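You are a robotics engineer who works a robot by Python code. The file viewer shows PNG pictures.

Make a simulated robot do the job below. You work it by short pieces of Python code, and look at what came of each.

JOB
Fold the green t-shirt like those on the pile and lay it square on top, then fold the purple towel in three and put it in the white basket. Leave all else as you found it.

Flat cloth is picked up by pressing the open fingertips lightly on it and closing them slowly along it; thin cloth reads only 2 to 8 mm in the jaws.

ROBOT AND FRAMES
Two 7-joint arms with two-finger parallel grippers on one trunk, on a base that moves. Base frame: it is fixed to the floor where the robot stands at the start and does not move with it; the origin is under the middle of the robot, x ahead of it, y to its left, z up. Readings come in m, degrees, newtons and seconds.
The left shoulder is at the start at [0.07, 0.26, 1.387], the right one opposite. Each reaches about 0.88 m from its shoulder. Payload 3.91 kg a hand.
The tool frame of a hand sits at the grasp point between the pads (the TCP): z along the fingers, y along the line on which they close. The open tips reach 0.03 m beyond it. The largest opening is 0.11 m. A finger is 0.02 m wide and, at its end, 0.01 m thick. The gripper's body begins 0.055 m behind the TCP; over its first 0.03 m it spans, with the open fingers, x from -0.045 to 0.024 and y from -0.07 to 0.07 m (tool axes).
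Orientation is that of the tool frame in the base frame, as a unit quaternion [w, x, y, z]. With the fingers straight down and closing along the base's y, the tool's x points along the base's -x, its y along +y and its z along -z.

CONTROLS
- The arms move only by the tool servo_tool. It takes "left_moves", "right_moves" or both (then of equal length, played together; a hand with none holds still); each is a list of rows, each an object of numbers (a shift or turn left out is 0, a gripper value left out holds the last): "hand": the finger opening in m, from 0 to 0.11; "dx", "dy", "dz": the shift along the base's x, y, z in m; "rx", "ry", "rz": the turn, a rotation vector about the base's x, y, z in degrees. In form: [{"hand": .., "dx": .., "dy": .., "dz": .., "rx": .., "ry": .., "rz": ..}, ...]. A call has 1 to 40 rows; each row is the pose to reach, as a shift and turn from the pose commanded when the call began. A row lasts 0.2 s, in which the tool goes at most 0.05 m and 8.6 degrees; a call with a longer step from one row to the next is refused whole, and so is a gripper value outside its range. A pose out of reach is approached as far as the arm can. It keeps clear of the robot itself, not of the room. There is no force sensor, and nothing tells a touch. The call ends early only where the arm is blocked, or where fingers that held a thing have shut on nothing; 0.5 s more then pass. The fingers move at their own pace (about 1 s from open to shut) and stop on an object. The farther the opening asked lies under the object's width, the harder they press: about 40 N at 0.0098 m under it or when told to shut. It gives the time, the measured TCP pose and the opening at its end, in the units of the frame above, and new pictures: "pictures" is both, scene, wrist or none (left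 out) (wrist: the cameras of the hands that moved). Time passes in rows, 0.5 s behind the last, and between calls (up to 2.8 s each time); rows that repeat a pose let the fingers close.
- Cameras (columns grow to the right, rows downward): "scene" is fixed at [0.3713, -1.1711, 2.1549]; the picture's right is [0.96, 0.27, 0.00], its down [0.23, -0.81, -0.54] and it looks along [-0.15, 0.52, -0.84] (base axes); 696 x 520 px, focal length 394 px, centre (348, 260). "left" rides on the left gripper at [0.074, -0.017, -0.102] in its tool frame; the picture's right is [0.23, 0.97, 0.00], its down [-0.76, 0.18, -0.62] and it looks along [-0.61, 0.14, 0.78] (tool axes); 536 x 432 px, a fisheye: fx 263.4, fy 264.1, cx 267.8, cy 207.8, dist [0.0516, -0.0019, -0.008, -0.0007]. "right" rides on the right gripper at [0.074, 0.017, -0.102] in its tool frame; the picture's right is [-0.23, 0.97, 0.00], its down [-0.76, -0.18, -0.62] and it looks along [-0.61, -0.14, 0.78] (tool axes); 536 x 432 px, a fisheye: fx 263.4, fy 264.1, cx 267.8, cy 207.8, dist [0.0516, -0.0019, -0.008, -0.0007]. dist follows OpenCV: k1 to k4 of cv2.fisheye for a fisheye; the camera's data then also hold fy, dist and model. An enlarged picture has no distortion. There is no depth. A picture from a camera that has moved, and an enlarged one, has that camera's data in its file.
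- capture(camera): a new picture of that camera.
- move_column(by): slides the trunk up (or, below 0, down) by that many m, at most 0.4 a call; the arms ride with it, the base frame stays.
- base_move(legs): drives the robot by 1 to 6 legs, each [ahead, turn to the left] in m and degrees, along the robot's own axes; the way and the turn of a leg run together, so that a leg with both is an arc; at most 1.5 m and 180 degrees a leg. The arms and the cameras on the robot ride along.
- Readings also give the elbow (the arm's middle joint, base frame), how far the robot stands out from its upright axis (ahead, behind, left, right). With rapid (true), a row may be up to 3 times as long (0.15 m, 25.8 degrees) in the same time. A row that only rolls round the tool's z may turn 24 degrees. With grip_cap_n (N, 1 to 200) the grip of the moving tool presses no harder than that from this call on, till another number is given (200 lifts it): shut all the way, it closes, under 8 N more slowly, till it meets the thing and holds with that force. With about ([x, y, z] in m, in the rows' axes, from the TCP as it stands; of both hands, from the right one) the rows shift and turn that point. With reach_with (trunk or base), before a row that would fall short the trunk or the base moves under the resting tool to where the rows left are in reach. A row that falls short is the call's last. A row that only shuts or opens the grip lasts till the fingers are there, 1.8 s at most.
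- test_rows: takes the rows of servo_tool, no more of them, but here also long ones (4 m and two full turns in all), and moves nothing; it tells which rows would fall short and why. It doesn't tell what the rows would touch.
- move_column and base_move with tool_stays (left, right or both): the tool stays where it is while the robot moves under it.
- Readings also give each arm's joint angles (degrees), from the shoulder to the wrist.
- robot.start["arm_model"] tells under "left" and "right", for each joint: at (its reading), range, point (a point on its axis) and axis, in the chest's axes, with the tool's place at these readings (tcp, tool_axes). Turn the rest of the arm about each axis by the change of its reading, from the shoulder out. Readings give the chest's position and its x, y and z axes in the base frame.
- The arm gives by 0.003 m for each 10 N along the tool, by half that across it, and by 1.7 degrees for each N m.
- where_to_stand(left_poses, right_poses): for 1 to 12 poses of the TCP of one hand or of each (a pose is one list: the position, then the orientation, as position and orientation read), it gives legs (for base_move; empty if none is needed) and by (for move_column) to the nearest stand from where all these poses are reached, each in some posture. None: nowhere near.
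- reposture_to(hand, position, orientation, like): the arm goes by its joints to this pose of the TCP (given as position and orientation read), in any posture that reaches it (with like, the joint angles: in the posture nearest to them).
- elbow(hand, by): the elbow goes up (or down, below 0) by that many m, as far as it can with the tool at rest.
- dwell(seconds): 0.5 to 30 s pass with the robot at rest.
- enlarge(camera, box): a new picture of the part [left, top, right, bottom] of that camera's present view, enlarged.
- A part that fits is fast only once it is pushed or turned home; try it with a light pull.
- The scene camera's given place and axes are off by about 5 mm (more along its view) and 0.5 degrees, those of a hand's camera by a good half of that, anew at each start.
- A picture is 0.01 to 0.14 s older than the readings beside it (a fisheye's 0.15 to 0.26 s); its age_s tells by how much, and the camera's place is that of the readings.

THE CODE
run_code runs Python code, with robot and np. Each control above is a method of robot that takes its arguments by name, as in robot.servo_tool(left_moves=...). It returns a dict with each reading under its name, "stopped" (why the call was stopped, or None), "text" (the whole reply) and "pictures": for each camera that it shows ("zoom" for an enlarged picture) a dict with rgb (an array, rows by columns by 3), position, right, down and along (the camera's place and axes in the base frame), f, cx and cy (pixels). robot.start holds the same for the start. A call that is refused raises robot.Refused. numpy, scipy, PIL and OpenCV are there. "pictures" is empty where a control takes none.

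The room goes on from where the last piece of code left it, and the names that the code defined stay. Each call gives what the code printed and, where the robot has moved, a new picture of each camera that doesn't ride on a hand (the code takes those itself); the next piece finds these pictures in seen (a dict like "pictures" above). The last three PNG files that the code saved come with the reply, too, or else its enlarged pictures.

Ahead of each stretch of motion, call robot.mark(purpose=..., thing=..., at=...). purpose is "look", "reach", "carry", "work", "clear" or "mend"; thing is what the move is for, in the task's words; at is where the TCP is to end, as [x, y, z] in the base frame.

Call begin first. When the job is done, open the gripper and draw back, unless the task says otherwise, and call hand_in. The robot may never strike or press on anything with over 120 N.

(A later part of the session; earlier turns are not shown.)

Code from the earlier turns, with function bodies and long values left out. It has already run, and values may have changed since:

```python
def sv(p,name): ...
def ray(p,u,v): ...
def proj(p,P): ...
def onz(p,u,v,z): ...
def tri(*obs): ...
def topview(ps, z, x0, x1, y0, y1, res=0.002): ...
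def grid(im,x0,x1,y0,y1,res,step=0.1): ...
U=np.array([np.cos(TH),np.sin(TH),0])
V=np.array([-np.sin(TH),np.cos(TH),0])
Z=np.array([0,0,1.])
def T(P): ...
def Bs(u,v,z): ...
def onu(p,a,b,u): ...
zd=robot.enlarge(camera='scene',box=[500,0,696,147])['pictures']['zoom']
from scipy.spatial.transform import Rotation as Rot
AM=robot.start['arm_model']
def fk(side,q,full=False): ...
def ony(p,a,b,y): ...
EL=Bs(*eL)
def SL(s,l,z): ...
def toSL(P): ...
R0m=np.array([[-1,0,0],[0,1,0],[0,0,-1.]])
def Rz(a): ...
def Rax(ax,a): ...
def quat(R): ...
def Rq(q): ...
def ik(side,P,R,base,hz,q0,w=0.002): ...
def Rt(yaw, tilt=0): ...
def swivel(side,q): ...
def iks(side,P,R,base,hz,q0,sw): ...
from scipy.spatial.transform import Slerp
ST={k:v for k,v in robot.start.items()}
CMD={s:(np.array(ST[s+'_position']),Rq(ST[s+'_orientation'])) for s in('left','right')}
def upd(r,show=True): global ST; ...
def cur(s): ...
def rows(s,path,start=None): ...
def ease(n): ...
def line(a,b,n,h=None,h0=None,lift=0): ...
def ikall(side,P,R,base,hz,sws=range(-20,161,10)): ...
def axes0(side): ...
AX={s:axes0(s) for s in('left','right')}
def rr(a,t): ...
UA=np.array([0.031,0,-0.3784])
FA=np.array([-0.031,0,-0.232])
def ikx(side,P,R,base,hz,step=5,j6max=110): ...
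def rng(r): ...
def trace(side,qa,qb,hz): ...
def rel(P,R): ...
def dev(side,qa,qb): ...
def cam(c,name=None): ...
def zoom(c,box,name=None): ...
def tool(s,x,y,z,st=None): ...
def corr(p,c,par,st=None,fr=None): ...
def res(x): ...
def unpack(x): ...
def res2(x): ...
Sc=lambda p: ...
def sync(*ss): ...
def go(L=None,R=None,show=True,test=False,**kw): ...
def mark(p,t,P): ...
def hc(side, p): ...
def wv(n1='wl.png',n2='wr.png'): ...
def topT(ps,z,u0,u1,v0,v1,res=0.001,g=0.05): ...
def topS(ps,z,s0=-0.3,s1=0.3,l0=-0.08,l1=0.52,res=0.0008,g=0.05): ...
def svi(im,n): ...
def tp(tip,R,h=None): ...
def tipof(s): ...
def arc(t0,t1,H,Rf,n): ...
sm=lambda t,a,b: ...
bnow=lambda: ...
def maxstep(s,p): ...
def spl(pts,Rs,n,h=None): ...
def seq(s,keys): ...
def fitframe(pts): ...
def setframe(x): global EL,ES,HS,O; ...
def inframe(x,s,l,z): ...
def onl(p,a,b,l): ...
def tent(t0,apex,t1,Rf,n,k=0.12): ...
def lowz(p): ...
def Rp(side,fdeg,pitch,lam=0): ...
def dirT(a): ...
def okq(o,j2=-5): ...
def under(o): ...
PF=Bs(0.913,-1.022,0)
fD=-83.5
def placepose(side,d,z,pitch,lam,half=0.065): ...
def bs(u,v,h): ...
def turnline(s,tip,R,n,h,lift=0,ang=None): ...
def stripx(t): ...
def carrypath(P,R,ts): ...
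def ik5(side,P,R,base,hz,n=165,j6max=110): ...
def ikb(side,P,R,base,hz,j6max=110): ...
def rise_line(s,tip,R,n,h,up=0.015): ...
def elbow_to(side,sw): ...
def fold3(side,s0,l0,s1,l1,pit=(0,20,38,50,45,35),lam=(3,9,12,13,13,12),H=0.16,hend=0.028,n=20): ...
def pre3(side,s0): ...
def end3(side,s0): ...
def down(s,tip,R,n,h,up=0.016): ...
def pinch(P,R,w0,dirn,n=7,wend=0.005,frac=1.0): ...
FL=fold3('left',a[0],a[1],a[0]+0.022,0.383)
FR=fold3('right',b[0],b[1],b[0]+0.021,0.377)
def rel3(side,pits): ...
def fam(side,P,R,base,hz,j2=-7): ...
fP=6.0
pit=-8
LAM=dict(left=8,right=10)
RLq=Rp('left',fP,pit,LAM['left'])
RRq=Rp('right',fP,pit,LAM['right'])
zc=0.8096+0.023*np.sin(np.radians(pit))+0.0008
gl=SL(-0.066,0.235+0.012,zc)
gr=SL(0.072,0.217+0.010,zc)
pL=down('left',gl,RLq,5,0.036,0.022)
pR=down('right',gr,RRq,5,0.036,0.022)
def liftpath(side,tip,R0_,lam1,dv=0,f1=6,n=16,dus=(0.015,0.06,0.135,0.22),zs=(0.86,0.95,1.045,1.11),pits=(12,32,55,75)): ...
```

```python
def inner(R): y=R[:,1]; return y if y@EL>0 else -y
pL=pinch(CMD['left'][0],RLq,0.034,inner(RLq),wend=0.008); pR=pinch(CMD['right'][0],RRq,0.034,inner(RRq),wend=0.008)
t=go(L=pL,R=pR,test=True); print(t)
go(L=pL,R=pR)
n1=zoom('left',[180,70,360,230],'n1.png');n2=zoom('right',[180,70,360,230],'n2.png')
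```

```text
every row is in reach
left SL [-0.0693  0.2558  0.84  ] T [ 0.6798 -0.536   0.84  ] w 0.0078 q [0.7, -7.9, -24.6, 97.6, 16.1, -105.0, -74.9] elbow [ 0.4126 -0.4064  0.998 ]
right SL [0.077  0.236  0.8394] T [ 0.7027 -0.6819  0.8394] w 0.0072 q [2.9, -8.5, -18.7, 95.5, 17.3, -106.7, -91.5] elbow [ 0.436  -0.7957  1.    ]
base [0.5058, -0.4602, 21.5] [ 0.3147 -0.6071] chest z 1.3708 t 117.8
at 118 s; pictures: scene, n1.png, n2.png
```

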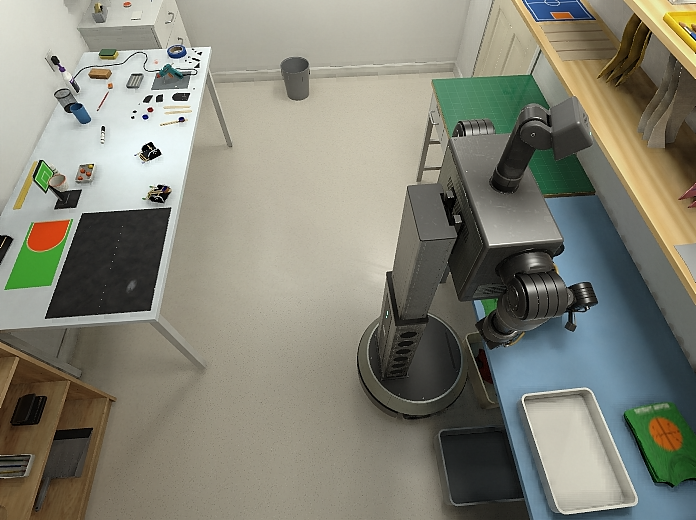

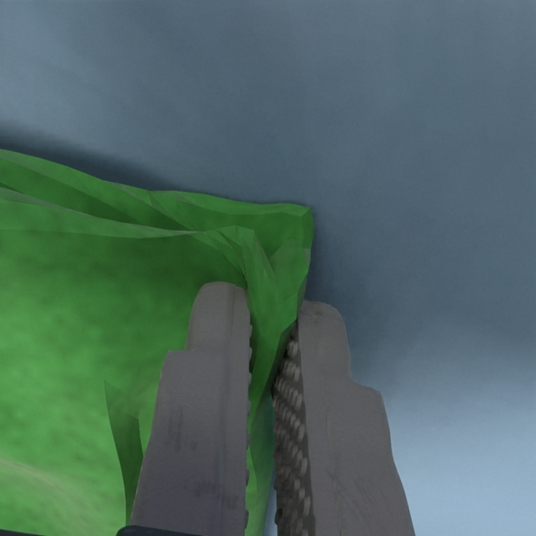

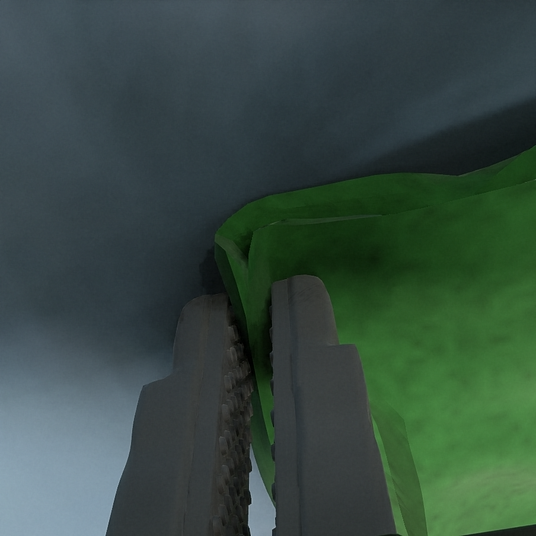

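```python
for pits,dus in[((12,32,55,75),(0.012,0.055,0.13,0.215)),((18,45,65,78),(0.015,0.06,0.12,0.19))]:
    pL=liftpath('left',tipof('left'),RLq,8,0,n=18,pits=pits,dus=dus); pR=liftpath('right',tipof('right'),RRq,10,0,n=18,pits=pits,dus=dus)
    t=go(L=pL,R=pR,test=True); print(t[:200],maxstep('left',pL),maxstep('right',pR))
    if 'every row' in t: break
if 'every row' in t:
    mark('carry','green t-shirt',pR[-1][0]); go(L=pL,R=pR)
    m3=cam('left');m4=cam('right'); svi(np.hstack([m3['rgb'],m4['rgb']]),'m.png'); f3=zoom('scene',[520,200,696,380],'f3.png')
    print(swivel('left',ST['left_joint angles']),swivel('right',ST['right_joint angles']))
```

```text
every row is in reach (np.float64(0.025), np.float64(6.7)) (np.float64(0.025), np.float64(6.7))
left SL [-0.0619  0.0736  1.1182] T [ 0.8621 -0.5396  1.1182] w 0.007 q [73.9, 17.2, -103.2, 118.0, -34.6, -100.0, 48.0] elbow [ 0.7312 -0.2513  1.261 ]
right SL [0.0847 0.0529 1.1176] T [ 0.8859 -0.6857  1.1176] w 0.0061 q [104.4, -0.6, -147.1, 119.8, -45.4, -86.1, 106.2] elbow [ 0.7613 -0.8329  1.439 ]
base [0.5057, -0.4602, 21.5] [ 0.3146 -0.6071] chest z 1.3701 t 122.2
96.06292843046458 156.12866372269514
at 123 s; pictures: scene, m.png, f3.png
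```

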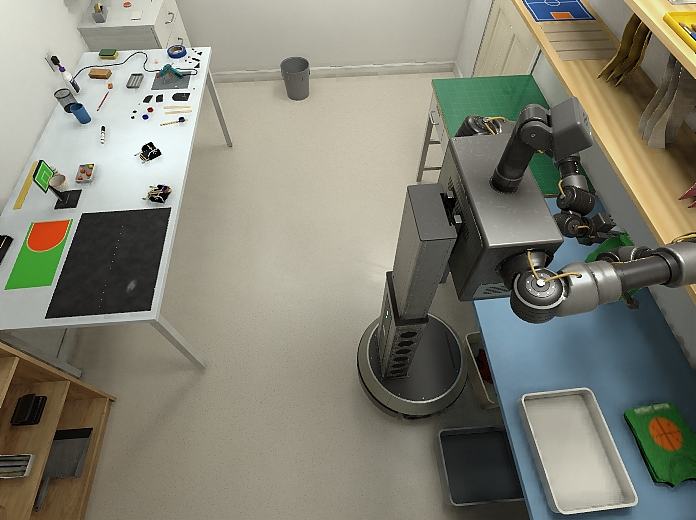

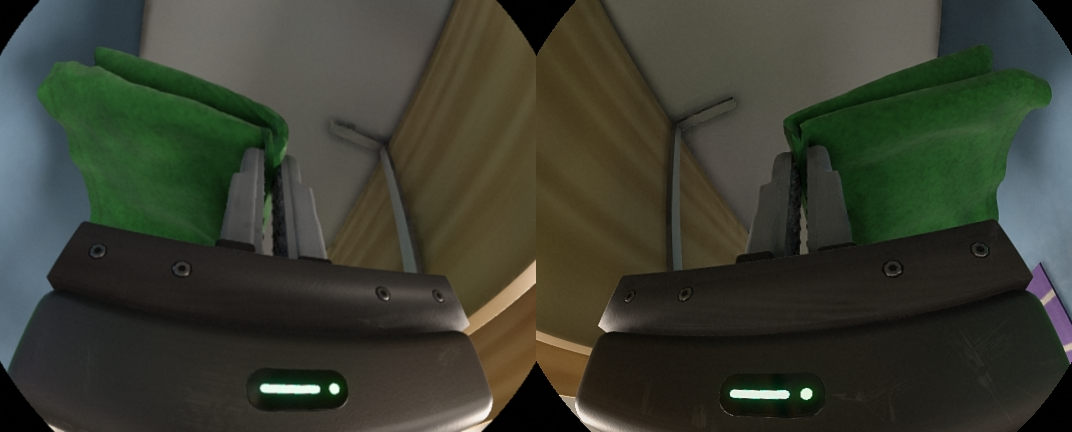

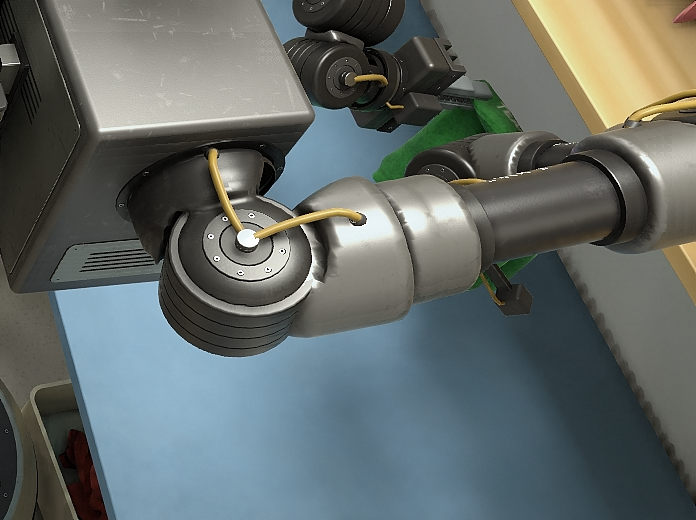

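```python
m3c=hc('left',m3); m4c=hc('right',m4)
for n,a,b in[('bracket low',(333,125),(733-536,101)),('bracket corner',(384,146),(678-536,128))]:
    P,e=tri((m3c,*a),(m4c,*b)); print(n,T(P),e)
def planeuz(p,a,b):
    o,d=ray(p,a,b); return T(o),T(d)
# shelf front edge: line along V, seen by the hand cameras and the scene camera
A_=[];B_=[]
for p,a,b in[(m3c,470,322),(m3c,530,275),(m4c,0,343),(m4c,50,356),(Sc(zd),40,0),(Sc(zd),358,519)]:
    o,d=planeuz(p,a,b); n=np.array([d[2],-d[0]]); n/=np.linalg.norm(n); A_.append(n);B_.append(n@o[[0,2]])
x=np.linalg.lstsq(np.array(A_),np.array(B_),rcond=None)[0]; print('shelf lower front edge u,z',x,np.array(A_)@x-B_)
for s in('left','right'):
    r=ikb(s,*cur(s),bnow(),1.37); print(s,rng(r))
    for sw in range(0,160,15):
        c=[o for o in r if abs(o['sw']-sw)<4]
        if c: o=c[0]; print('  ',round(o['sw']),np.round(o['q']),T(o['E']).round(2))
r1=zoom('left',[20,30,300,250],'r1.png'); r2=zoom('right',[240,30,520,250],'r2.png')
```

```text
bracket low [ 1.1812 -0.5942  1.155 ] [0.001247076561574583, 0.0012470765615745128]
bracket corner [ 1.1765 -0.5922  1.2475] [0.000942107995149328, 0.0009421079951491941]
shelf lower front edge u,z [0.8443 1.2563] [-0.0029 -0.0019  0.0032  0.0022  0.0016  0.0001]
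left [[-24, 20], [70, 128]]
   -3 [  11.   -9.  -45.  117.   61.  -43. -123.] [ 0.48 -0.42  1.01]
   12 [  20.   -2.  -57.  116.   75.  -46. -119.] [ 0.52 -0.38  1.02]
   71 [  54.   14.  -71.  115.  -81. -105.   62.] [ 0.69 -0.28  1.16]
   86 [  65.   17.  -90.  117.  -55. -101.   55.] [ 0.71 -0.25  1.22]
   101 [  78.   16. -111.  118.  -23.  -99.   44.] [ 0.74 -0.26  1.28]
   116 [  89.   10. -131.  119.   11.  -99.   31.] [ 0.75 -0.29  1.34]
right [[-24, 95], [146, 155]]
   -3 [  6.  -5. -20. 121.   9. -53. -95.] [ 0.46 -0.82  1.  ]
   11 [ 11.   6. -32. 120.  20. -53. -89.] [ 0.49 -0.88  1.  ]
   27 [ 19.  15. -46. 120.  32. -54. -82.] [ 0.53 -0.94  1.03]
   42 [ 29.  23. -62. 120.  43. -56. -75.] [ 0.58 -0.98  1.06]
   57 [ 40.  27. -79. 119.  54. -58. -69.] [ 0.62 -1.    1.11]
   72 [ 53.  29. -98. 119.  65. -61. -63.] [ 0.67 -1.01  1.16]
   87 [  65.   26. -116.  118.   76.  -64.  -57.] [ 0.71 -1.    1.21]
   146 [  96.    4. -133.  118.  -81.  -88.  126.] [ 0.77 -0.86  1.39]
at 125 s; pictures: r1.png, r2.png
```

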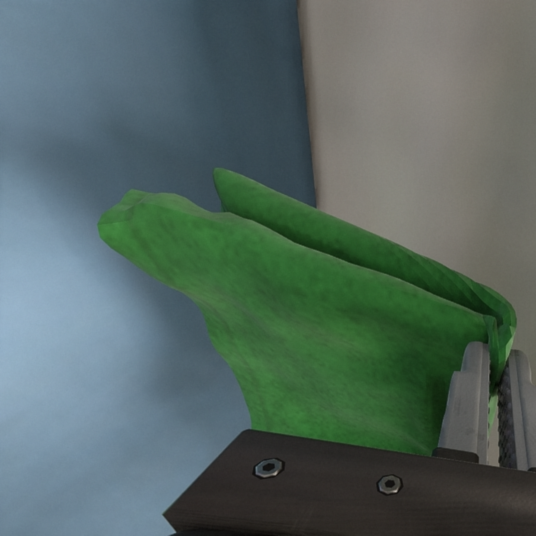

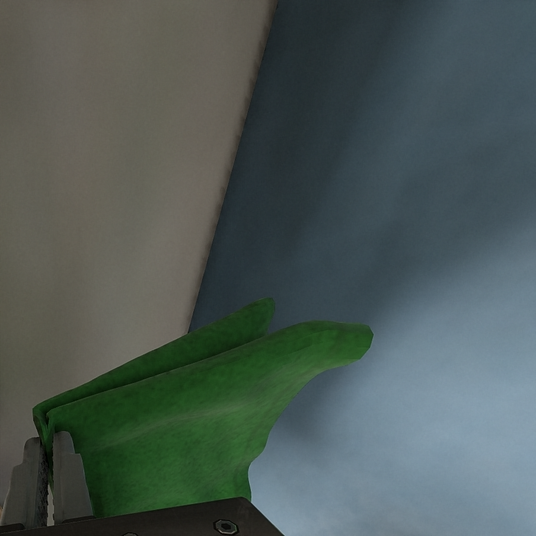

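```python
tL=tipof('left'); tR=tipof('right'); mid=(tL+tR)/2; half=np.linalg.norm(tL-tR)/2; fG=np.degrees(np.arctan2((tL-tR)@V,(tL-tR)@U))-90
print(T(mid),half,fG)
def pair(m,f,pl,ll,pr=None,lr=10):
    pr=pl if pr is None else pr; lat=dirT(f+90)
    return tp(m+lat*half,Rp('left',f-fG+fP,pl,ll)),tp(m-lat*half,Rp('right',f-fG+fP,pr,lr))
def j5max(side,P,R,base,hz,lo,hi):
    r=[o for o in ikb(side,P,R,base,hz,j6max=112)]
    s=np.array(sorted(o['sw'] for o in r if lo-10<o['sw']<hi+10)); 
    return rng(r), (round(float(np.diff(s).max())) if len(s)>2 else None), round(max([abs(o['q'][4]) for o in r if lo<o['sw']<hi]+[0]))
for du,z,p,ll in[(0,1.08,65,8),(0.03,1.08,65,8),(0.03,1.08,62,16),(0.06,1.08,70,12),(0.06,1.06,62,12),(0.09,1.08,72,8)]:
    m=mid+U*du; m[2]=z; a,b=pair(m,fG,p,ll)
    print(du,z,p,ll,'L',j5max('left',*a[:2],bnow(),1.37,20,100),'R',j5max('right',*b[:2],bnow(),1.37,60,150))
```

```text
[ 0.9023 -0.6093  1.11  ] 0.06972087205421337 9.446320814468464
0 1.08 65 8 L ([[-23, 10], [62, 118]], 51, 82) R ([[-23, 135]], 4, 30)
0.03 1.08 65 8 L ([[-21, 27], [81, 98], [151, 166]], 53, 82) R ([[-24, 138]], 4, 13)
0.03 1.08 62 16 L ([[-22, 157]], 5, 46) R ([[-20, 140]], 4, 9)
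0.06 1.08 70 12 L ([[-22, 159]], 5, 62) R ([[-24, 131]], 5, 27)
0.06 1.06 62 12 L ([[-20, 156]], 5, 46) R ([[-24, 137]], 4, 3)
0.09 1.08 72 8 L ([[-20, 158]], 5, 62) R ([[-24, 132]], 4, 25)
at 125 s; pictures: none, as the robot has not moved
```

```python
m=mid+U*0.03; m[2]=1.075; a,b=pair(m,fG,62,15)
pL=line(CMD['left'],a[:2],4); pR=line(CMD['right'],b[:2],4)
t=go(L=pL,R=pR,test=True); print(t[:300],maxstep('left',pL))
if 'every row' in t:
    mark('carry','green t-shirt',placepose('right',0.01,0.865,65,24)[0]); go(L=pL,R=pR)
    dl=elbow_to('left',45); dr=elbow_to('right',70)
```

```text
right hand would fall short: row 1, 2, 3, 4 (row 1: joint 3 at its end (1 is at the shoulder); short by 0.003 m and 1.0 degrees; another posture of the arm reaches the last pose; with reach_with the robot looks for a place from which the rows are in reach) (np.float64(0.013), np.float64(4.5))
at 125 s; pictures: scene
```

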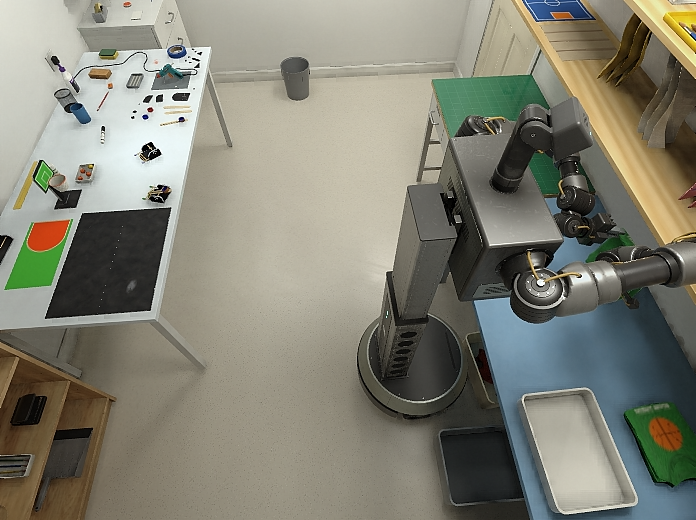

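```python
mark('carry','green t-shirt',placepose('right',0.01,0.865,65,24)[0])
r=upd(robot.elbow(hand='right',by=-0.045)); print(r['text'][:200]); print(swivel('right',ST['right_joint angles']))
for p,lr,du in[(62,10,0.03),(68,10,0.04),(72,10,0.04),(66,16,0.03),(70,18,0.03)]:
    m=mid+U*du; m[2]=1.08; a,b=pair(m,fG,62,15,p,lr)
    pL=line(CMD['left'],a[:2],5); pR=line(CMD['right'],b[:2],5)
    print(p,lr,du,j5max('right',*b[:2],bnow(),1.37,60,150),go(L=pL,R=pR,test=True)[:170])
```

```text
left SL [-0.0619  0.0736  1.1176] T [ 0.8621 -0.5396  1.1176] w 0.007 q [73.8, 17.3, -103.0, 118.1, -34.5, -100.0, 47.7] elbow [ 0.7303 -0.251   1.259 ]
right SL [0.0847 0.0532 1.1172] T [ 0.8856 -0.6858  1.1172] w 0.0061 q [97.2, 3.7, -135.0, 118.4, -75.3, -87.7, 121.9] elbow [ 0.7685 -0.8568  1.395 ]
base [0.5058, -0.4602, 21.5] [ 0.3147 -0.6071] chest z 1.3692 t 125.9
time_s: 125.9
left_position: [0.9958, -0.207, 1.1176]
left_orientation: [0.367, 0.453, 0.651, 0.486]
left_grip_width: 0.007
left_joint angles: [73.8, 17.3, -103.0, 118.1, -34.5, -100.0, 47.7]
left_elb
147.04952003815745
62 10 0.03 ([[-20, 140]], 4, 9) right hand would fall short: row 2, 3, 4, 5 (row 2: joint 3 at its end (1 is at the shoulder); short by 0.009 m and 3.0 degrees; another posture of the arm reaches the la
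68 10 0.04 ([[-22, 132]], 4, 25) right hand would fall short: row 2, 3, 4, 5 (row 2: joint 3, 5 at its end (1 is at the shoulder); short by 0.009 m and 1.0 degrees; another posture of the arm reaches the
72 10 0.04 ([[-24, 125]], 5, 46) right hand would fall short: row 2, 3, 4, 5 (row 2: joint 3 at its end (1 is at the shoulder); short by 0.007 m and 0.0 degrees; another posture of the arm reaches the la
66 16 0.03 ([[-24, 128]], 3, 27) right hand would fall short: row 2, 3, 4, 5 (row 2: joint 3 at its end (1 is at the shoulder); short by 0.01 m and 3.0 degrees; another posture of the arm reaches the las
70 18 0.03 ([[-25, 123]], 2, 43) right hand would fall short: row 2, 3, 4, 5 (row 2: joint 3, 5 at its end (1 is at the shoulder); short by 0.009 m and 2.0 degrees; another posture of the arm reaches the
at 126 s; pictures: scene
```

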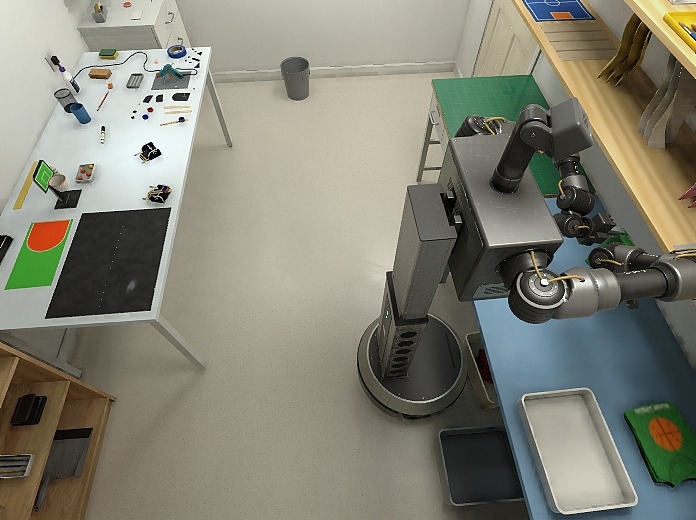

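```python
def fkj(side,q):
    ax=AX[side]; S=np.array([0.0698,0.2602 if side=='left' else -0.2601,0]); offs=[np.zeros(3),np.zeros(3),UA,FA,np.array([0,0,-0.0776]),np.zeros(3),np.array([0,0,-0.19])]
    R=np.eye(3);p=S.copy();A=[];Pn=[]
    for i in range(7):
        A.append(R@ax[i]);Pn.append(p.copy()); R=R@rr(ax[i],np.radians(q[i])); p=p+R@offs[i]
    A=np.array(A);Pn=np.array(Pn); J=np.vstack([np.cross(A,p-Pn).T,A.T])
    return p,R@R0m,J,Pn
def emu(side,q0,path,base,hz,w=np.ones(7),start=None,sub=4,k0=0.0):
    Rb=Rz(base[2]); b=np.array([base[0],base[1],hz]); q=np.array(q0,float); rg=np.array(AM[side]['range'],float); out=[]
    p,R,_,_=fkj(side,q); prev=(p,R)
    for P,Rt_,_ in path:
        tgt=(Rb.T@(np.array(P)-b),Rb.T@Rt_); sl=Slerp([0,1],Rot.from_matrix([prev[1],tgt[1]]))
        for k in range(1,sub+1):
            pt=prev[0]+(tgt[0]-prev[0])*k/sub; Rk=sl(k/sub).as_matrix()
            for it in range(4):
                p,R,J,Pn=fkj(side,q); e=np.r_[pt-p,0.2*Rot.from_matrix(Rk@R.T).as_rotvec()]; J[3:]*=0.2; ww=w.astype(float).copy()
                for rep in range(3):
                    dq=np.degrees(ww*(J.T@np.linalg.solve((J*ww)@J.T+1e-6*np.eye(6),e)))
                    bad=((q+dq>rg[:,1])|(q+dq<rg[:,0]))&(ww>0)
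                    if not bad.any(): break
                    ww[bad]=0
                q=np.clip(q+np.clip(dq,-10,10),rg[:,0],rg[:,1])
        prev=tgt; p,R,J,Pn=fkj(side,q)
        out.append(dict(q=q.copy(),err=np.linalg.norm(p-tgt[0]),E=Rb@Pn[3]+b,J=Rb@Pn[4]+b,W=Rb@Pn[5]+b,sw=swivel(side,q)))
    return out
qL0=[0.7,-7.9,-24.6,97.6,16.1,-105.0,-74.9]; qR0=[2.9,-8.5,-18.7,95.5,17.3,-106.7,-91.5]
def tipq(side,q,hz): p,R,_,_=fkj(side,q); b=bnow(); Rb=Rz(b[2]); return Rb@(p+0.03*R[:,2])+np.array([b[0],b[1],hz])
lL=liftpath('left',tipq('left',qL0,1.3708),RLq,8,0,n=18,dus=(0.012,0.055,0.13,0.215)); lR=liftpath('right',tipq('right',qR0,1.3708),RRq,10,0,n=18,dus=(0.012,0.055,0.13,0.215))
for w in(np.ones(7),np.array([1,1,1,1,3,3,3.]),np.array([1,1,1,1,.4,.4,.4])):
    print(w,np.round(emu('left',qL0,lL,bnow(),1.3708,w)[-1]['q']),np.round(emu('right',qR0,lR,bnow(),1.3708,w)[-1]['q']))
    print('   fold3',np.round(emu('left',[57.2,-2.6,-67.3,29.3,-67.4,-31.9,18.1],FL,bnow(),1.3708,w)[-1]['q']),np.round(emu('right',[67.2,-6.3,-112.5,32.1,-58.3,5.5,44.0],FR,bnow(),1.3708,w)[-1]['q']))
print('true lift [73.9, 17.2, -103.2, 118.0, -34.6, -100.0, 48.0] [104.4, -0.6, -147.1, 119.8, -45.4, -86.1, 106.2]')
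print('true fold3 [32.1, 14.0, -108.0, 118.4, -67.5, -101.4, 82.9] [36.8, 17.5, -114.1, 121.7, -69.0, -100.8, 90.1]')
```

```text
[1. 1. 1. 1. 1. 1. 1.] [  74.   17. -103.  118.  -36. -100.   49.] [ 104.    0. -147.  120.  -42.  -86.  102.]
   fold3 [  33.   14. -110.  119.  -65. -101.   83.] [  29.   19. -103.  121.  -84. -102.   94.]
[1. 1. 1. 1. 3. 3. 3.] [  53.   13.  -71.  115.  -83. -105.   64.] [  94.    5. -131.  117.  -84.  -89.  125.]
   fold3 [  31.   14. -106.  118.  -70. -102.   84.] [  29.   19. -103.  121.  -84. -102.   94.]
[1.  1.  1.  1.  0.4 0.4 0.4] [  87.   12. -128.  118.    4.  -99.   35.] [ 104.    0. -147.  120.  -42.  -86.  102.]
   fold3 [  35.   13. -113.  119.  -61. -101.   81.] [  30.   19. -104.  121.  -83. -102.   93.]
true lift [73.9, 17.2, -103.2, 118.0, -34.6, -100.0, 48.0] [104.4, -0.6, -147.1, 119.8, -45.4, -86.1, 106.2]
true fold3 [32.1, 14.0, -108.0, 118.4, -67.5, -101.4, 82.9] [36.8, 17.5, -114.1, 121.7, -69.0, -100.8, 90.1]
at 126 s; pictures: none, as the robot has not moved
```

```python
def hang_side(p,a,b,lat,mid_,f):
    o,d=ray(p,a,b); L_=dirT(f+90); P=o+d*(lat-(o-mid_)@L_)/(d@L_); return np.array([(P-mid_)@dirT(f),lat,P[2]-mid_[2]])
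r1c=hc('left',r1); r2c=hc('right',r2)
for n,q,lat in[('collar half top',(505,305),0.093),('collar half mid',(360,240),0.09),('shoulder',(218,170),0.075),('hem half mid',(330,258),0.093),('hem corner a',(130,190),0.09),('hem corner b',(100,228),0.07),('hem mid',(215,335),0.0)]:
    print('L',n,hang_side(r1c,*q,lat,mid,fG))
for n,q,lat in[('collar half top',(36,408),-0.093),('collar half mid',(170,342),-0.093),('shoulder',(271,298),-0.09),('hem half mid',(230,348),-0.093),('hem corner a',(372,335),-0.085),('hem mid',(268,440),0.0)]:
    print('R',n,hang_side(r2c,*q,lat,mid,fG))
```

```text
L collar half top [ 0.0187  0.093  -0.0061]
L collar half mid [ 0.0353  0.09   -0.0938]
L shoulder [ 0.0881  0.075  -0.2407]
L hem half mid [ 0.0044  0.093  -0.0887]
L hem corner a [ 0.0041  0.09   -0.1962]
L hem corner b [-0.0071  0.07   -0.2156]
L hem mid [ 0.0067  0.     -0.2012]
R collar half top [ 0.0099 -0.093   0.0006]
R collar half mid [ 0.0325 -0.093  -0.1054]
R shoulder [ 0.0513 -0.09   -0.2057]
R hem half mid [-0.0056 -0.093  -0.1163]
R hem corner a [-0.0318 -0.085  -0.178 ]
R hem mid [-0.0081  0.     -0.1828]
at 126 s; pictures: none, as the robot has not moved
```

```python
def nullmove(side,q,sw_t,step=1.0):
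    q=np.array(q,float); p0,R0_,_,_=fkj(side,q); rg=np.array(AM[side]['range'],float); rg[5]=[-111,111]
    for it in range(600):
        s=swivel(side,q)
        if abs(s-sw_t)<1: break
        p,R,J,_=fkj(side,q); n=np.linalg.svd(J)[2][-1]
        if (swivel(side,q+n*0.5)-s)*(sw_t-s)<0: n=-n
        qn=q+n*step
        p,R,J,_=fkj(side,qn); qn=qn+np.degrees(np.linalg.pinv(J)@np.r_[p0-p,Rot.from_matrix(R0_@R.T).as_rotvec()])
        if np.any(qn>rg[:,1])|np.any(qn<rg[:,0]): break
        q=qn
    return q
def shelfgap(o):
    pts=[(o['E'],0.07)]+[(o['E']+(o['J']-o['E'])*k,0.052) for k in(.33,.66,1)]+[(o['W'],0.058)]
    return min(np.hypot(max(0.844-p@U,0),max(1.25-p[2],p[2]-1.29,0))-r for p,r in pts)
def rep(name,r):
    Q=np.array([o['q'] for o in r])
    return '%s err %.3f j2min %d j3 %d j5 %d j6 %d j4min %d shelf %.3f Ez %.2f | end sw %d q %s'%(name,max(o['err'] for o in r),Q[:,1].min(),np.abs(Q[:,2]).max(),np.abs(Q[:,4]).max(),np.abs(Q[:,5]).max(),Q[:,3].min(),min(map(shelfgap,r)),min(o['E'][2] for o in r),r[-1]['sw'],np.round(Q[-1]).astype(int).tolist())
def mapb(pose,b0_,b1_):
    Rr=Rz(b1_[2]-b0_[2]); return (np.array([b1_[0],b1_[1],0])+Rr@(pose[0]-np.array([b0_[0],b0_[1],0])),Rr@pose[1])
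qL=np.array(ST['left_joint angles']); qR=np.array(ST['right_joint angles']); B0=bnow()
for pr,lr,du,f in[(75,0,0.03,fG),(75,4,0.04,fG-8),(72,6,0.04,fG-12),(75,10,0.04,fG-15),(70,10,0.04,fG-20)]:
    m=mid+U*du; m[2]=1.09; a,b=pair(m,f,64,10,pr,lr)
    print(pr,lr,du,round(f)); print('  ',rep('L',emu('left',qL,line(CMD['left'],a[:2],5),B0,1.37)),j5max('left',*a[:2],B0,1.37,20,100)); print('  ',rep('R',emu('right',qR,line(CMD['right'],b[:2],5),B0,1.37)),rng(ikb('right',*b[:2],B0,1.37)))
```

```text
75 0 0.03 9
   L err 0.000 j2min 17 j3 102 j5 34 j6 97 j4min 113 shelf 0.044 Ez 1.22 | end sw 83 q [66, 22, -88, 113, -34, -85, 34] ([[-20, 30], [82, 87], [139, 166]], 53, 83)
   R err 0.000 j2min 5 j3 131 j5 77 j6 88 j4min 107 shelf 0.014 Ez 1.31 | end sw 120 q [83, 11, -113, 108, -78, -89, 99] [[-24, 66], [120, 129]]
75 4 0.04 1
   L err 0.000 j2min 16 j3 121 j5 36 j6 95 j4min 111 shelf 0.034 Ez 1.27 | end sw 119 q [92, 17, -122, 112, -26, -70, 57] ([[-19, 152]], 4, 32)
   R err 0.000 j2min 7 j3 128 j5 75 j6 93 j4min 106 shelf 0.016 Ez 1.26 | end sw 104 q [74, 15, -100, 107, -74, -93, 84] [[-24, 47], [101, 125]]
72 6 0.04 -3
   L err 0.000 j2min 8 j3 141 j5 37 j6 95 j4min 111 shelf 0.030 Ez 1.28 | end sw 139 q [104, 9, -142, 111, -10, -64, 63] ([[-19, 142]], 4, 9)
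   R err 0.000 j2min 8 j3 127 j5 75 j6 94 j4min 108 shelf 0.020 Ez 1.23 | end sw 91 q [67, 17, -88, 108, -72, -94, 72] [[-23, 34], [87, 121]]
75 10 0.04 -6
   L err 0.000 j2min 6 j3 146 j5 37 j6 94 j4min 110 shelf 0.025 Ez 1.28 | end sw 141 q [105, 9, -147, 111, 1, -61, 55] ([[-19, 139]], 4, 6)
   R err 0.000 j2min 8 j3 127 j5 74 j6 96 j4min 108 shelf 0.019 Ez 1.25 | end sw 98 q [71, 17, -96, 109, -69, -96, 78] [[-25, 40], [93, 126]]
70 10 0.04 -11
   L err 0.000 j2min 7 j3 146 j5 37 j6 93 j4min 109 shelf 0.018 Ez 1.29 | end sw 137 q [103, 13, -147, 109, 13, -55, 40] ([[-20, 136]], 4, 25)
   R err 0.000 j2min 10 j3 123 j5 74 j6 99 j4min 109 shelf 0.019 Ez 1.18 | end sw 77 q [59, 18, -77, 109, -64, -99, 57] [[-22, 15], [69, 120]]
at 126 s; pictures: none, as the robot has not moved
```

```python
def midpose(d,z): return PF+dirT(fD)*d+Z*z
def pipeline(A,swL,h,D,hz2,swR,lay,verbose=True,swL2=None):
    out=[]; m=mid+U*A['du']; m[2]=A['z']; a,b=pair(m,fG+A['f'],A['pl'],A['ll'],A['pr'],A['lr'])
    rl=emu('left',qL,line(CMD['left'],a[:2],5),B0,1.37); rr_=emu('right',qR,line(CMD['right'],b[:2],5),B0,1.37); out+=[rep('A L',rl),rep('A R',rr_)]
    ql=nullmove('left',rl[-1]['q'],swL); qr=rr_[-1]['q']; out.append('elbow L sw %d %s'%(swivel('left',ql),np.round(ql)))
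    E=fkj('left',ql)[3][3]; out.append('left elbow radius %.2f z %.2f'%(np.hypot(*E[:2]),E[2]+1.37))
    B1=(B0[0],B0[1],20.3+h); a=mapb(a,B0,B1); b=mapb(b,B0,B1)
    a2,b2=pair(midpose(D['d'],D['z'])+U*D['du'],D['f'],D['p'],D['ll'],D['p'],D['lr'])
    rl=emu('left',ql,line(a,a2[:2],8),B1,1.37); rr_=emu('right',qr,line(b,b2[:2],8),B1,1.37); out+=[rep('D L',rl),rep('D R',rr_)]
    ql=rl[-1]['q']; qr=rr_[-1]['q']; rl=[];rr_=[]
    for z in np.linspace(1.37,hz2,7)[1:]:
        rl+=emu('left',ql,[a2],B1,z); rr_+=emu('right',qr,[b2],B1,z); ql=rl[-1]['q']; qr=rr_[-1]['q']
    out+=[rep('E L',rl),rep('E R',rr_)]
    if swR is not None: qr=nullmove('right',qr,swR); out.append('elbow R sw %d %s'%(swivel('right',qr),np.round(qr)))
    if swL2 is not None: ql=nullmove('left',ql,swL2); out.append('elbow L sw %d %s'%(swivel('left',ql),np.round(ql)))
    pa,pb=a2,b2
    for k,(d,z,p,ll,lr) in enumerate(lay):
        a3,b3=pair(midpose(d,z),fD+3.4,p,ll,p,lr)
        rl=emu('left',ql,line(pa[:2],a3[:2],6),B1,hz2); rr_=emu('right',qr,line(pb[:2],b3[:2],6),B1,hz2); ql=rl[-1]['q']; qr=rr_[-1]['q']; pa,pb=a3,b3
        out+=[rep('F%d L'%k,rl),rep('F%d R'%k,rr_)]
    return out
A=dict(du=0.03,z=1.10,f=0,pl=62,ll=15,pr=73,lr=3)
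D=dict(d=0.02,z=1.11,du=-0.03,f=-62,p=75,ll=4,lr=18)
lay=[(0.185,1.095,80,-5,24),(0.10,0.98,75,-3,24),(0.012,0.865,65,0,26),(-0.03,0.885,62,0,26)]
print('\n'.join(pipeline(A,45,-42,D,1.21,None,lay)))
```

```text
A L err 0.000 j2min 18 j3 102 j5 37 j6 96 j4min 115 shelf 0.044 Ez 1.23 | end sw 84 q [67, 24, -86, 115, -37, -78, 37]
A R err 0.000 j2min 2 j3 133 j5 75 j6 86 j4min 110 shelf 0.045 Ez 1.39 | end sw 143 q [96, 2, -132, 110, -75, -79, 119]
elbow L sw 45 [ 41.  16. -73. 114.  58. -75. -74.]
left elbow radius 0.47 z 1.10
D L err 0.000 j2min 13 j3 59 j5 39 j6 71 j4min 91 shelf 0.020 Ez 1.05 | end sw 35 q [34, 19, -28, 91, -22, -32, -50]
D R err 0.000 j2min -10 j3 129 j5 80 j6 78 j4min 79 shelf 0.104 Ez 1.35 | end sw 135 q [90, -10, -122, 80, -77, -69, 114]
E L err 0.000 j2min 19 j3 26 j5 47 j6 45 j4min 93 shelf 0.025 Ez 1.00 | end sw 37 q [51, 19, -22, 99, -48, -45, -26]
E R err 0.000 j2min -11 j3 120 j5 83 j6 68 j4min 82 shelf 0.104 Ez 1.33 | end sw 142 q [112, -9, -117, 91, -84, -52, 119]
F0 L err 0.000 j2min 0 j3 32 j5 43 j6 42 j4min 27 shelf 0.029 Ez 1.01 | end sw 53 q [75, 0, -32, 27, -28, -4, -59]
F0 R err 0.000 j2min -9 j3 129 j5 81 j6 52 j4min 60 shelf 0.070 Ez 1.28 | end sw 150 q [104, -9, -129, 61, -60, -49, 96]
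F1 L err 0.000 j2min 1 j3 31 j5 32 j6 10 j4min 33 shelf 0.069 Ez 1.02 | end sw 42 q [56, 11, -31, 54, -32, -11, -56]
F1 R err 0.000 j2min -15 j3 128 j5 70 j6 56 j4min 59 shelf 0.074 Ez 1.21 | end sw 145 q [92, -16, -126, 60, -71, -56, 108]
F2 L err 0.000 j2min 12 j3 31 j5 38 j6 11 j4min 55 shelf 0.161 Ez 0.98 | end sw 47 q [46, 20, -32, 61, -39, -11, -55]
F2 R err 0.000 j2min -20 j3 125 j5 71 j6 57 j4min 56 shelf 0.134 Ez 1.14 | end sw 138 q [81, -21, -125, 56, -69, -58, 113]
F3 L err 0.000 j2min 20 j3 31 j5 45 j6 17 j4min 62 shelf 0.190 Ez 0.97 | end sw 48 q [43, 25, -29, 73, -45, -17, -47]
F3 R err 0.000 j2min -22 j3 124 j5 79 j6 58 j4min 56 shelf 0.174 Ez 1.14 | end sw 132 q [82, -23, -118, 60, -79, -58, 119]
at 126 s; pictures: none, as the robot has not moved
```

```python
def pipeline(A,swL,swR1,h,D,hz2,swR,lay,swL2=None):
    out=[]; m=mid+U*A['du']; m[2]=A['z']; a,b=pair(m,fG+A['f'],A['pl'],A['ll'],A['pr'],A['lr'])
    rl=emu('left',qL,line(CMD['left'],a[:2],5),B0,1.37); rr_=emu('right',qR,line(CMD['right'],b[:2],5),B0,1.37); out+=[rep('A L',rl),rep('A R',rr_)]
    ql=nullmove('left',rl[-1]['q'],swL); qr=rr_[-1]['q']; out.append('elbow L sw %d %s'%(swivel('left',ql),np.round(ql)))
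    if swR1 is not None: qr=nullmove('right',qr,swR1); out.append('elbow R sw %d %s'%(swivel('right',qr),np.round(qr)))
    B1=(B0[0],B0[1],20.3+h); a=mapb(a,B0,B1); b=mapb(b,B0,B1)
    a2,b2=pair(midpose(D['d'],D['z'])+U*D['du'],D['f'],D['p'],D['ll'],D['p'],D['lr'])
    rl=emu('left',ql,line(a,a2[:2],8),B1,1.37); rr_=emu('right',qr,line(b,b2[:2],8),B1,1.37); out+=[rep('D L',rl),rep('D R',rr_)]
    ql=rl[-1]['q']; qr=rr_[-1]['q']; rl=[];rr_=[]
    for z in np.linspace(1.37,hz2,7)[1:]:
        rl+=emu('left',ql,[a2],B1,z); rr_+=emu('right',qr,[b2],B1,z); ql=rl[-1]['q']; qr=rr_[-1]['q']
    out+=[rep('E L',rl),rep('E R',rr_)]
    if swR is not None: qr=nullmove('right',qr,swR); out.append('elbow R sw %d %s'%(swivel('right',qr),np.round(qr)))
    if swL2 is not None: ql=nullmove('left',ql,swL2); out.append('elbow L sw %d %s'%(swivel('left',ql),np.round(ql)))
    pa,pb=a2,b2
    for k,(d,z,p,ll,lr) in enumerate(lay):
        a3,b3=pair(midpose(d,z),fD+3.4,p,ll,p,lr)
        rl=emu('left',ql,line(pa[:2],a3[:2],6),B1,hz2); rr_=emu('right',qr,line(pb[:2],b3[:2],6),B1,hz2); ql=rl[-1]['q']; qr=rr_[-1]['q']; pa,pb=a3,b3
        out+=[rep('F%d L'%k,rl),rep('F%d R'%k,rr_)]
    return out
print('\n'.join(pipeline(A,45,70,-42,D,1.21,None,lay))); print()
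print('\n'.join(pipeline(A,45,None,-42,D,1.21,75,lay)[7:]))
```

```text
A L err 0.000 j2min 18 j3 102 j5 37 j6 96 j4min 115 shelf 0.044 Ez 1.23 | end sw 84 q [67, 24, -86, 115, -37, -78, 37]
A R err 0.000 j2min 2 j3 133 j5 75 j6 86 j4min 110 shelf 0.045 Ez 1.39 | end sw 143 q [96, 2, -132, 110, -75, -79, 119]
elbow L sw 45 [ 41.  16. -73. 114.  58. -75. -74.]
elbow R sw 70 [ 55.  23. -99. 111.  72. -67. -67.]
D L err 0.000 j2min 13 j3 59 j5 39 j6 71 j4min 91 shelf 0.020 Ez 1.05 | end sw 35 q [34, 19, -28, 91, -22, -32, -50]
D R err 0.000 j2min 0 j3 98 j5 79 j6 70 j4min 79 shelf 0.129 Ez 1.15 | end sw 58 q [56, 1, -93, 80, 77, -70, -65]
E L err 0.000 j2min 19 j3 26 j5 47 j6 45 j4min 93 shelf 0.025 Ez 1.00 | end sw 37 q [51, 19, -22, 99, -48, -45, -26]
E R err 0.000 j2min 0 j3 109 j5 83 j6 99 j4min 81 shelf 0.129 Ez 1.15 | end sw 86 q [85, 2, -107, 91, 83, -100, -60]
F0 L err 0.000 j2min 0 j3 32 j5 43 j6 42 j4min 27 shelf 0.029 Ez 1.01 | end sw 53 q [75, 0, -32, 27, -28, -4, -59]
F0 R err 0.000 j2min 0 j3 102 j5 82 j6 95 j4min 62 shelf 0.092 Ez 1.07 | end sw 48 q [66, -1, -71, 63, 54, -67, -59]
F1 L err 0.000 j2min 1 j3 31 j5 32 j6 10 j4min 33 shelf 0.069 Ez 1.02 | end sw 42 q [56, 11, -31, 54, -32, -11, -56]
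F1 R err 0.000 j2min -6 j3 83 j5 68 j6 69 j4min 60 shelf 0.102 Ez 1.02 | end sw 49 q [59, -6, -83, 61, 68, -69, -58]
F2 L err 0.000 j2min 12 j3 31 j5 38 j6 11 j4min 55 shelf 0.161 Ez 0.98 | end sw 47 q [46, 20, -32, 61, -39, -11, -55]
F2 R err 0.000 j2min -11 j3 84 j5 69 j6 69 j4min 57 shelf 0.191 Ez 0.96 | end sw 39 q [47, -12, -84, 57, 67, -66, -50]
F3 L err 0.000 j2min 20 j3 31 j5 45 j6 17 j4min 62 shelf 0.190 Ez 0.97 | end sw 48 q [43, 25, -29, 73, -45, -17, -47]
F3 R err 0.000 j2min -15 j3 88 j5 78 j6 74 j4min 57 shelf 0.239 Ez 0.97 | end sw 41 q [49, -15, -89, 60, 78, -74, -58]

elbow R sw 142 [ 112.   -9. -117.   91.  -84.  -52.  119.]
F0 L err 0.000 j2min 0 j3 32 j5 43 j6 42 j4min 27 shelf 0.029 Ez 1.01 | end sw 53 q [75, 0, -32, 27, -28, -4, -59]
F0 R err 0.000 j2min -9 j3 129 j5 81 j6 52 j4min 60 shelf 0.070 Ez 1.28 | end sw 150 q [104, -9, -129, 61, -60, -49, 96]
F1 L err 0.000 j2min 1 j3 31 j5 32 j6 10 j4min 33 shelf 0.069 Ez 1.02 | end sw 42 q [56, 11, -31, 54, -32, -11, -56]
F1 R err 0.000 j2min -15 j3 128 j5 70 j6 56 j4min 59 shelf 0.074 Ez 1.21 | end sw 145 q [92, -16, -126, 60, -71, -56, 108]
F2 L err 0.000 j2min 12 j3 31 j5 38 j6 11 j4min 55 shelf 0.161 Ez 0.98 | end sw 47 q [46, 20, -32, 61, -39, -11, -55]
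F2 R err 0.000 j2min -20 j3 125 j5 71 j6 57 j4min 56 shelf 0.134 Ez 1.14 | end sw 138 q [81, -21, -125, 56, -69, -58, 113]
F3 L err 0.000 j2min 20 j3 31 j5 45 j6 17 j4min 62 shelf 0.190 Ez 0.97 | end sw 48 q [43, 25, -29, 73, -45, -17, -47]
F3 R err 0.000 j2min -22 j3 124 j5 79 j6 58 j4min 56 shelf 0.174 Ez 1.14 | end sw 132 q [82, -23, -118, 60, -79, -58, 119]
at 126 s; pictures: none, as the robot has not moved
```

```python
def pipe2(A,swL,swR1,h,hz2,swR,lay,D=None):
    out=[]; m=mid+U*A['du']; m[2]=A['z']; a,b=pair(m,fG+A['f'],A['pl'],A['ll'],A['pr'],A['lr'])
    rl=emu('left',qL,line(CMD['left'],a[:2],5),B0,1.37); rr_=emu('right',qR,line(CMD['right'],b[:2],5),B0,1.37); out+=[rep('A L',rl),rep('A R',rr_)]
    ql=nullmove('left',rl[-1]['q'],swL); qr=nullmove('right',rr_[-1]['q'],swR1); out.append('elbows %s %s'%(np.round(ql),np.round(qr)))
    B1=(B0[0],B0[1],20.3+h); a=mapb(a,B0,B1); b=mapb(b,B0,B1); print('after turn mid',T((a[0]+b[0])/2))
    if D:
        a2,b2=pair(midpose(D['d'],D['z'])+U*D['du'],D['f'],D['p'],D['ll'],D['p'],D['lr'])
        rl=emu('left',ql,line(a,a2[:2],8),B1,1.37); rr_=emu('right',qr,line(b,b2[:2],8),B1,1.37); out+=[rep('D L',rl),rep('D R',rr_)]
        ql=rl[-1]['q']; qr=rr_[-1]['q']
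    else: a2,b2=(*a,None),(*b,None)
    rl=[];rr_=[]
    for z in np.linspace(1.37,hz2,7)[1:]:
        rl+=emu('left',ql,[a2],B1,z); rr_+=emu('right',qr,[b2],B1,z); ql=rl[-1]['q']; qr=rr_[-1]['q']
    out+=[rep('E L',rl),rep('E R',rr_)]
    pa,pb=a2,b2
    for k,(d,z,p,ll,lr) in enumerate(lay):
        a3,b3=pair(midpose(d,z),fD+3.4,p,ll,p,lr)
        rl=emu('left',ql,line(pa[:2],a3[:2],8),B1,hz2); rr_=emu('right',qr,line(pb[:2],b3[:2],8),B1,hz2); ql=rl[-1]['q']; qr=rr_[-1]['q']; pa,pb=a3,b3
        out+=[rep('F%d L'%k,rl),rep('F%d R'%k,rr_)]
        if k==0 and swR: qr=nullmove('right',qr,swR); out.append('elbow R sw %d %s'%(swivel('right',qr),np.round(qr)))
    return out
lay=[(0.185,1.095,80,-5,24),(0.10,0.98,75,-3,24),(0.012,0.865,66,0,26),(-0.015,0.90,66,0,30)]
A=dict(du=0.035,z=1.11,f=0,pl=66,ll=16,pr=73,lr=4)
print('\n'.join(pipe2(A,35,50,-42,1.21,85,lay))); print()
D=dict(d=0.0,z=1.11,du=-0.05,f=-45,p=78,ll=8,lr=14)
print('\n'.join(pipe2(A,35,50,-42,1.21,85,lay,D)[3:]))
```

```text
after turn mid [ 0.7446 -1.0151  1.1202]
A L err 0.000 j2min 17 j3 108 j5 35 j6 96 j4min 115 shelf 0.039 Ez 1.27 | end sw 106 q [84, 21, -109, 116, -33, -77, 54]
A R err 0.000 j2min -4 j3 142 j5 75 j6 86 j4min 111 shelf 0.051 Ez 1.40 | end sw 157 q [103, -5, -143, 112, -67, -75, 125]
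elbows [ 34.  13. -64. 114.  56. -69. -84.] [ 40.  21. -74. 112.  57. -62. -75.]
E L err 0.018 j2min -20 j3 67 j5 82 j6 73 j4min 116 shelf 0.109 Ez 0.94 | end sw -10 q [35, -20, -30, 121, 82, -71, -155]
E R err 0.005 j2min -21 j3 75 j5 83 j6 74 j4min 114 shelf 0.244 Ez 0.95 | end sw -14 q [36, -22, -25, 121, 84, -67, -167]
F0 L err 0.010 j2min -22 j3 28 j5 81 j6 77 j4min 26 shelf 0.032 Ez 0.95 | end sw 0 q [71, -11, 21, 27, -29, -27, -108]
F0 R err 0.001 j2min -22 j3 25 j5 83 j6 64 j4min 62 shelf 0.092 Ez 0.95 | end sw -11 q [52, -23, -20, 62, 55, -29, -107]
elbow R sw 84 [ 80.   8. -88.  71.   2. -80.   3.]
F1 L err 0.000 j2min -10 j3 22 j5 43 j6 37 j4min 30 shelf 0.067 Ez 1.00 | end sw -10 q [52, -9, 23, 51, -43, -38, -102]
F1 R err 0.000 j2min 2 j3 97 j5 7 j6 86 j4min 71 shelf 0.099 Ez 1.10 | end sw 86 q [73, 3, -98, 73, 8, -87, 11]
F2 L err 0.000 j2min -8 j3 25 j5 54 j6 42 j4min 51 shelf 0.162 Ez 0.95 | end sw -7 q [42, -4, 26, 56, -55, -42, -99]
F2 R err 0.000 j2min -3 j3 102 j5 11 j6 87 j4min 69 shelf 0.188 Ez 1.04 | end sw 81 q [64, -3, -102, 70, 12, -86, 17]
F3 L err 0.000 j2min -4 j3 29 j5 65 j6 48 j4min 57 shelf 0.203 Ez 0.94 | end sw -10 q [41, -4, 29, 66, -65, -48, -89]
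F3 R err 0.000 j2min -3 j3 102 j5 12 j6 89 j4min 70 shelf 0.244 Ez 1.04 | end sw 82 q [67, -2, -103, 79, 12, -90, 16]

after turn mid [ 0.7446 -1.0151  1.1202]
D L err 0.000 j2min 14 j3 60 j5 48 j6 66 j4min 104 shelf 0.049 Ez 1.06 | end sw 43 q [32, 24, -49, 105, 15, -45, -55]
D R err 0.000 j2min 9 j3 74 j5 57 j6 61 j4min 93 shelf 0.171 Ez 1.10 | end sw 45 q [43, 9, -74, 94, 53, -54, -68]
E L err 0.000 j2min 21 j3 47 j5 24 j6 65 j4min 107 shelf 0.049 Ez 0.97 | end sw 40 q [45, 21, -31, 115, -25, -66, -31]
E R err 0.000 j2min 6 j3 73 j5 67 j6 75 j4min 96 shelf 0.171 Ez 1.03 | end sw 48 q [59, 6, -73, 104, 68, -75, -85]
F0 L err 0.000 j2min 0 j3 38 j5 26 j6 61 j4min 28 shelf 0.043 Ez 0.98 | end sw 57 q [75, 1, -39, 28, -26, -2, -53]
F0 R err 0.000 j2min -3 j3 72 j5 67 j6 74 j4min 61 shelf 0.092 Ez 1.03 | end sw 38 q [63, -4, -64, 62, 58, -61, -69]
elbow R sw 84 [ 80.   8. -88.  71.   2. -80.   3.]
F1 L err 0.000 j2min 2 j3 38 j5 29 j6 8 j4min 32 shelf 0.060 Ez 1.03 | end sw 47 q [57, 13, -37, 55, -30, -9, -51]
F1 R err 0.000 j2min 2 j3 97 j5 8 j6 86 j4min 71 shelf 0.099 Ez 1.10 | end sw 86 q [73, 3, -98, 73, 8, -87, 10]
F2 L err 0.000 j2min 14 j3 38 j5 34 j6 8 j4min 55 shelf 0.156 Ez 0.98 | end sw 53 q [47, 22, -38, 62, -35, -8, -51]
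F2 R err 0.000 j2min -3 j3 102 j5 12 j6 87 j4min 69 shelf 0.188 Ez 1.04 | end sw 81 q [64, -3, -102, 70, 12, -86, 17]
F3 L err 0.000 j2min 22 j3 38 j5 38 j6 11 j4min 63 shelf 0.188 Ez 0.98 | end sw 53 q [46, 27, -36, 73, -39, -12, -45]
F3 R err 0.000 j2min -3 j3 102 j5 12 j6 89 j4min 70 shelf 0.244 Ez 1.04 | end sw 82 q [67, -2, -103, 79, 12, -90, 16]
at 126 s; pictures: none, as the robot has not moved
```

```python
for A in [dict(du=0.03,z=1.10,f=0,pl=62,ll=15,pr=73,lr=3),dict(du=0.03,z=1.10,f=0,pl=62,ll=15,pr=74,lr=2)]:
    m=mid+U*A['du']; m[2]=A['z']; a,b=pair(m,fG,A['pl'],A['ll'],A['pr'],A['lr'])
    pL=line(CMD['left'],a[:2],4); pR=line(CMD['right'],b[:2],4)
    t=go(L=pL,R=pR,test=True); print(t[:200],maxstep('left',pL))
    if 'every row' in t: break
def elbow_dz(side,sw):
    q=nullmove(side,ST[side+'_joint angles'],sw); dz=fkj(side,q)[3][3][2]-fkj(side,ST[side+'_joint angles'])[3][3][2]
    print(side,'sw',round(swivel(side,ST[side+'_joint angles'])),'->',round(swivel(side,q)),np.round(q),'dz',round(dz,3)); return float(dz)
if 'every row' in t:
    go(L=pL,R=pR)
    dl=elbow_dz('left',35); dr=elbow_dz('right',62)
```

```text
every row is in reach (np.float64(0.01), np.float64(4.5))
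left SL [-0.065   0.0413  1.113 ] T [ 0.8943 -0.5359  1.113 ] w 0.007 q [67.5, 24.4, -86.9, 115.2, -34.7, -78.6, 34.9] elbow [ 0.707  -0.2072  1.236 ]
right SL [0.0821 0.024  1.1082] T [ 0.9147 -0.6825  1.1082] w 0.0061 q [96.2, 3.9, -131.8, 111.0, -68.8, -80.1, 111.8] elbow [ 0.7685 -0.8568  1.392 ]
base [0.5057, -0.4602, 21.5] [ 0.3146 -0.6071] chest z 1.3714 t 128.0
left sw 84 -> 36 [ 35.  11. -66. 114.  63. -73. -88.] dz -0.165
right sw 142 -> 63 [ 49.  23. -90. 111.  67. -64. -70.] dz -0.258
at 128 s; pictures: scene
```

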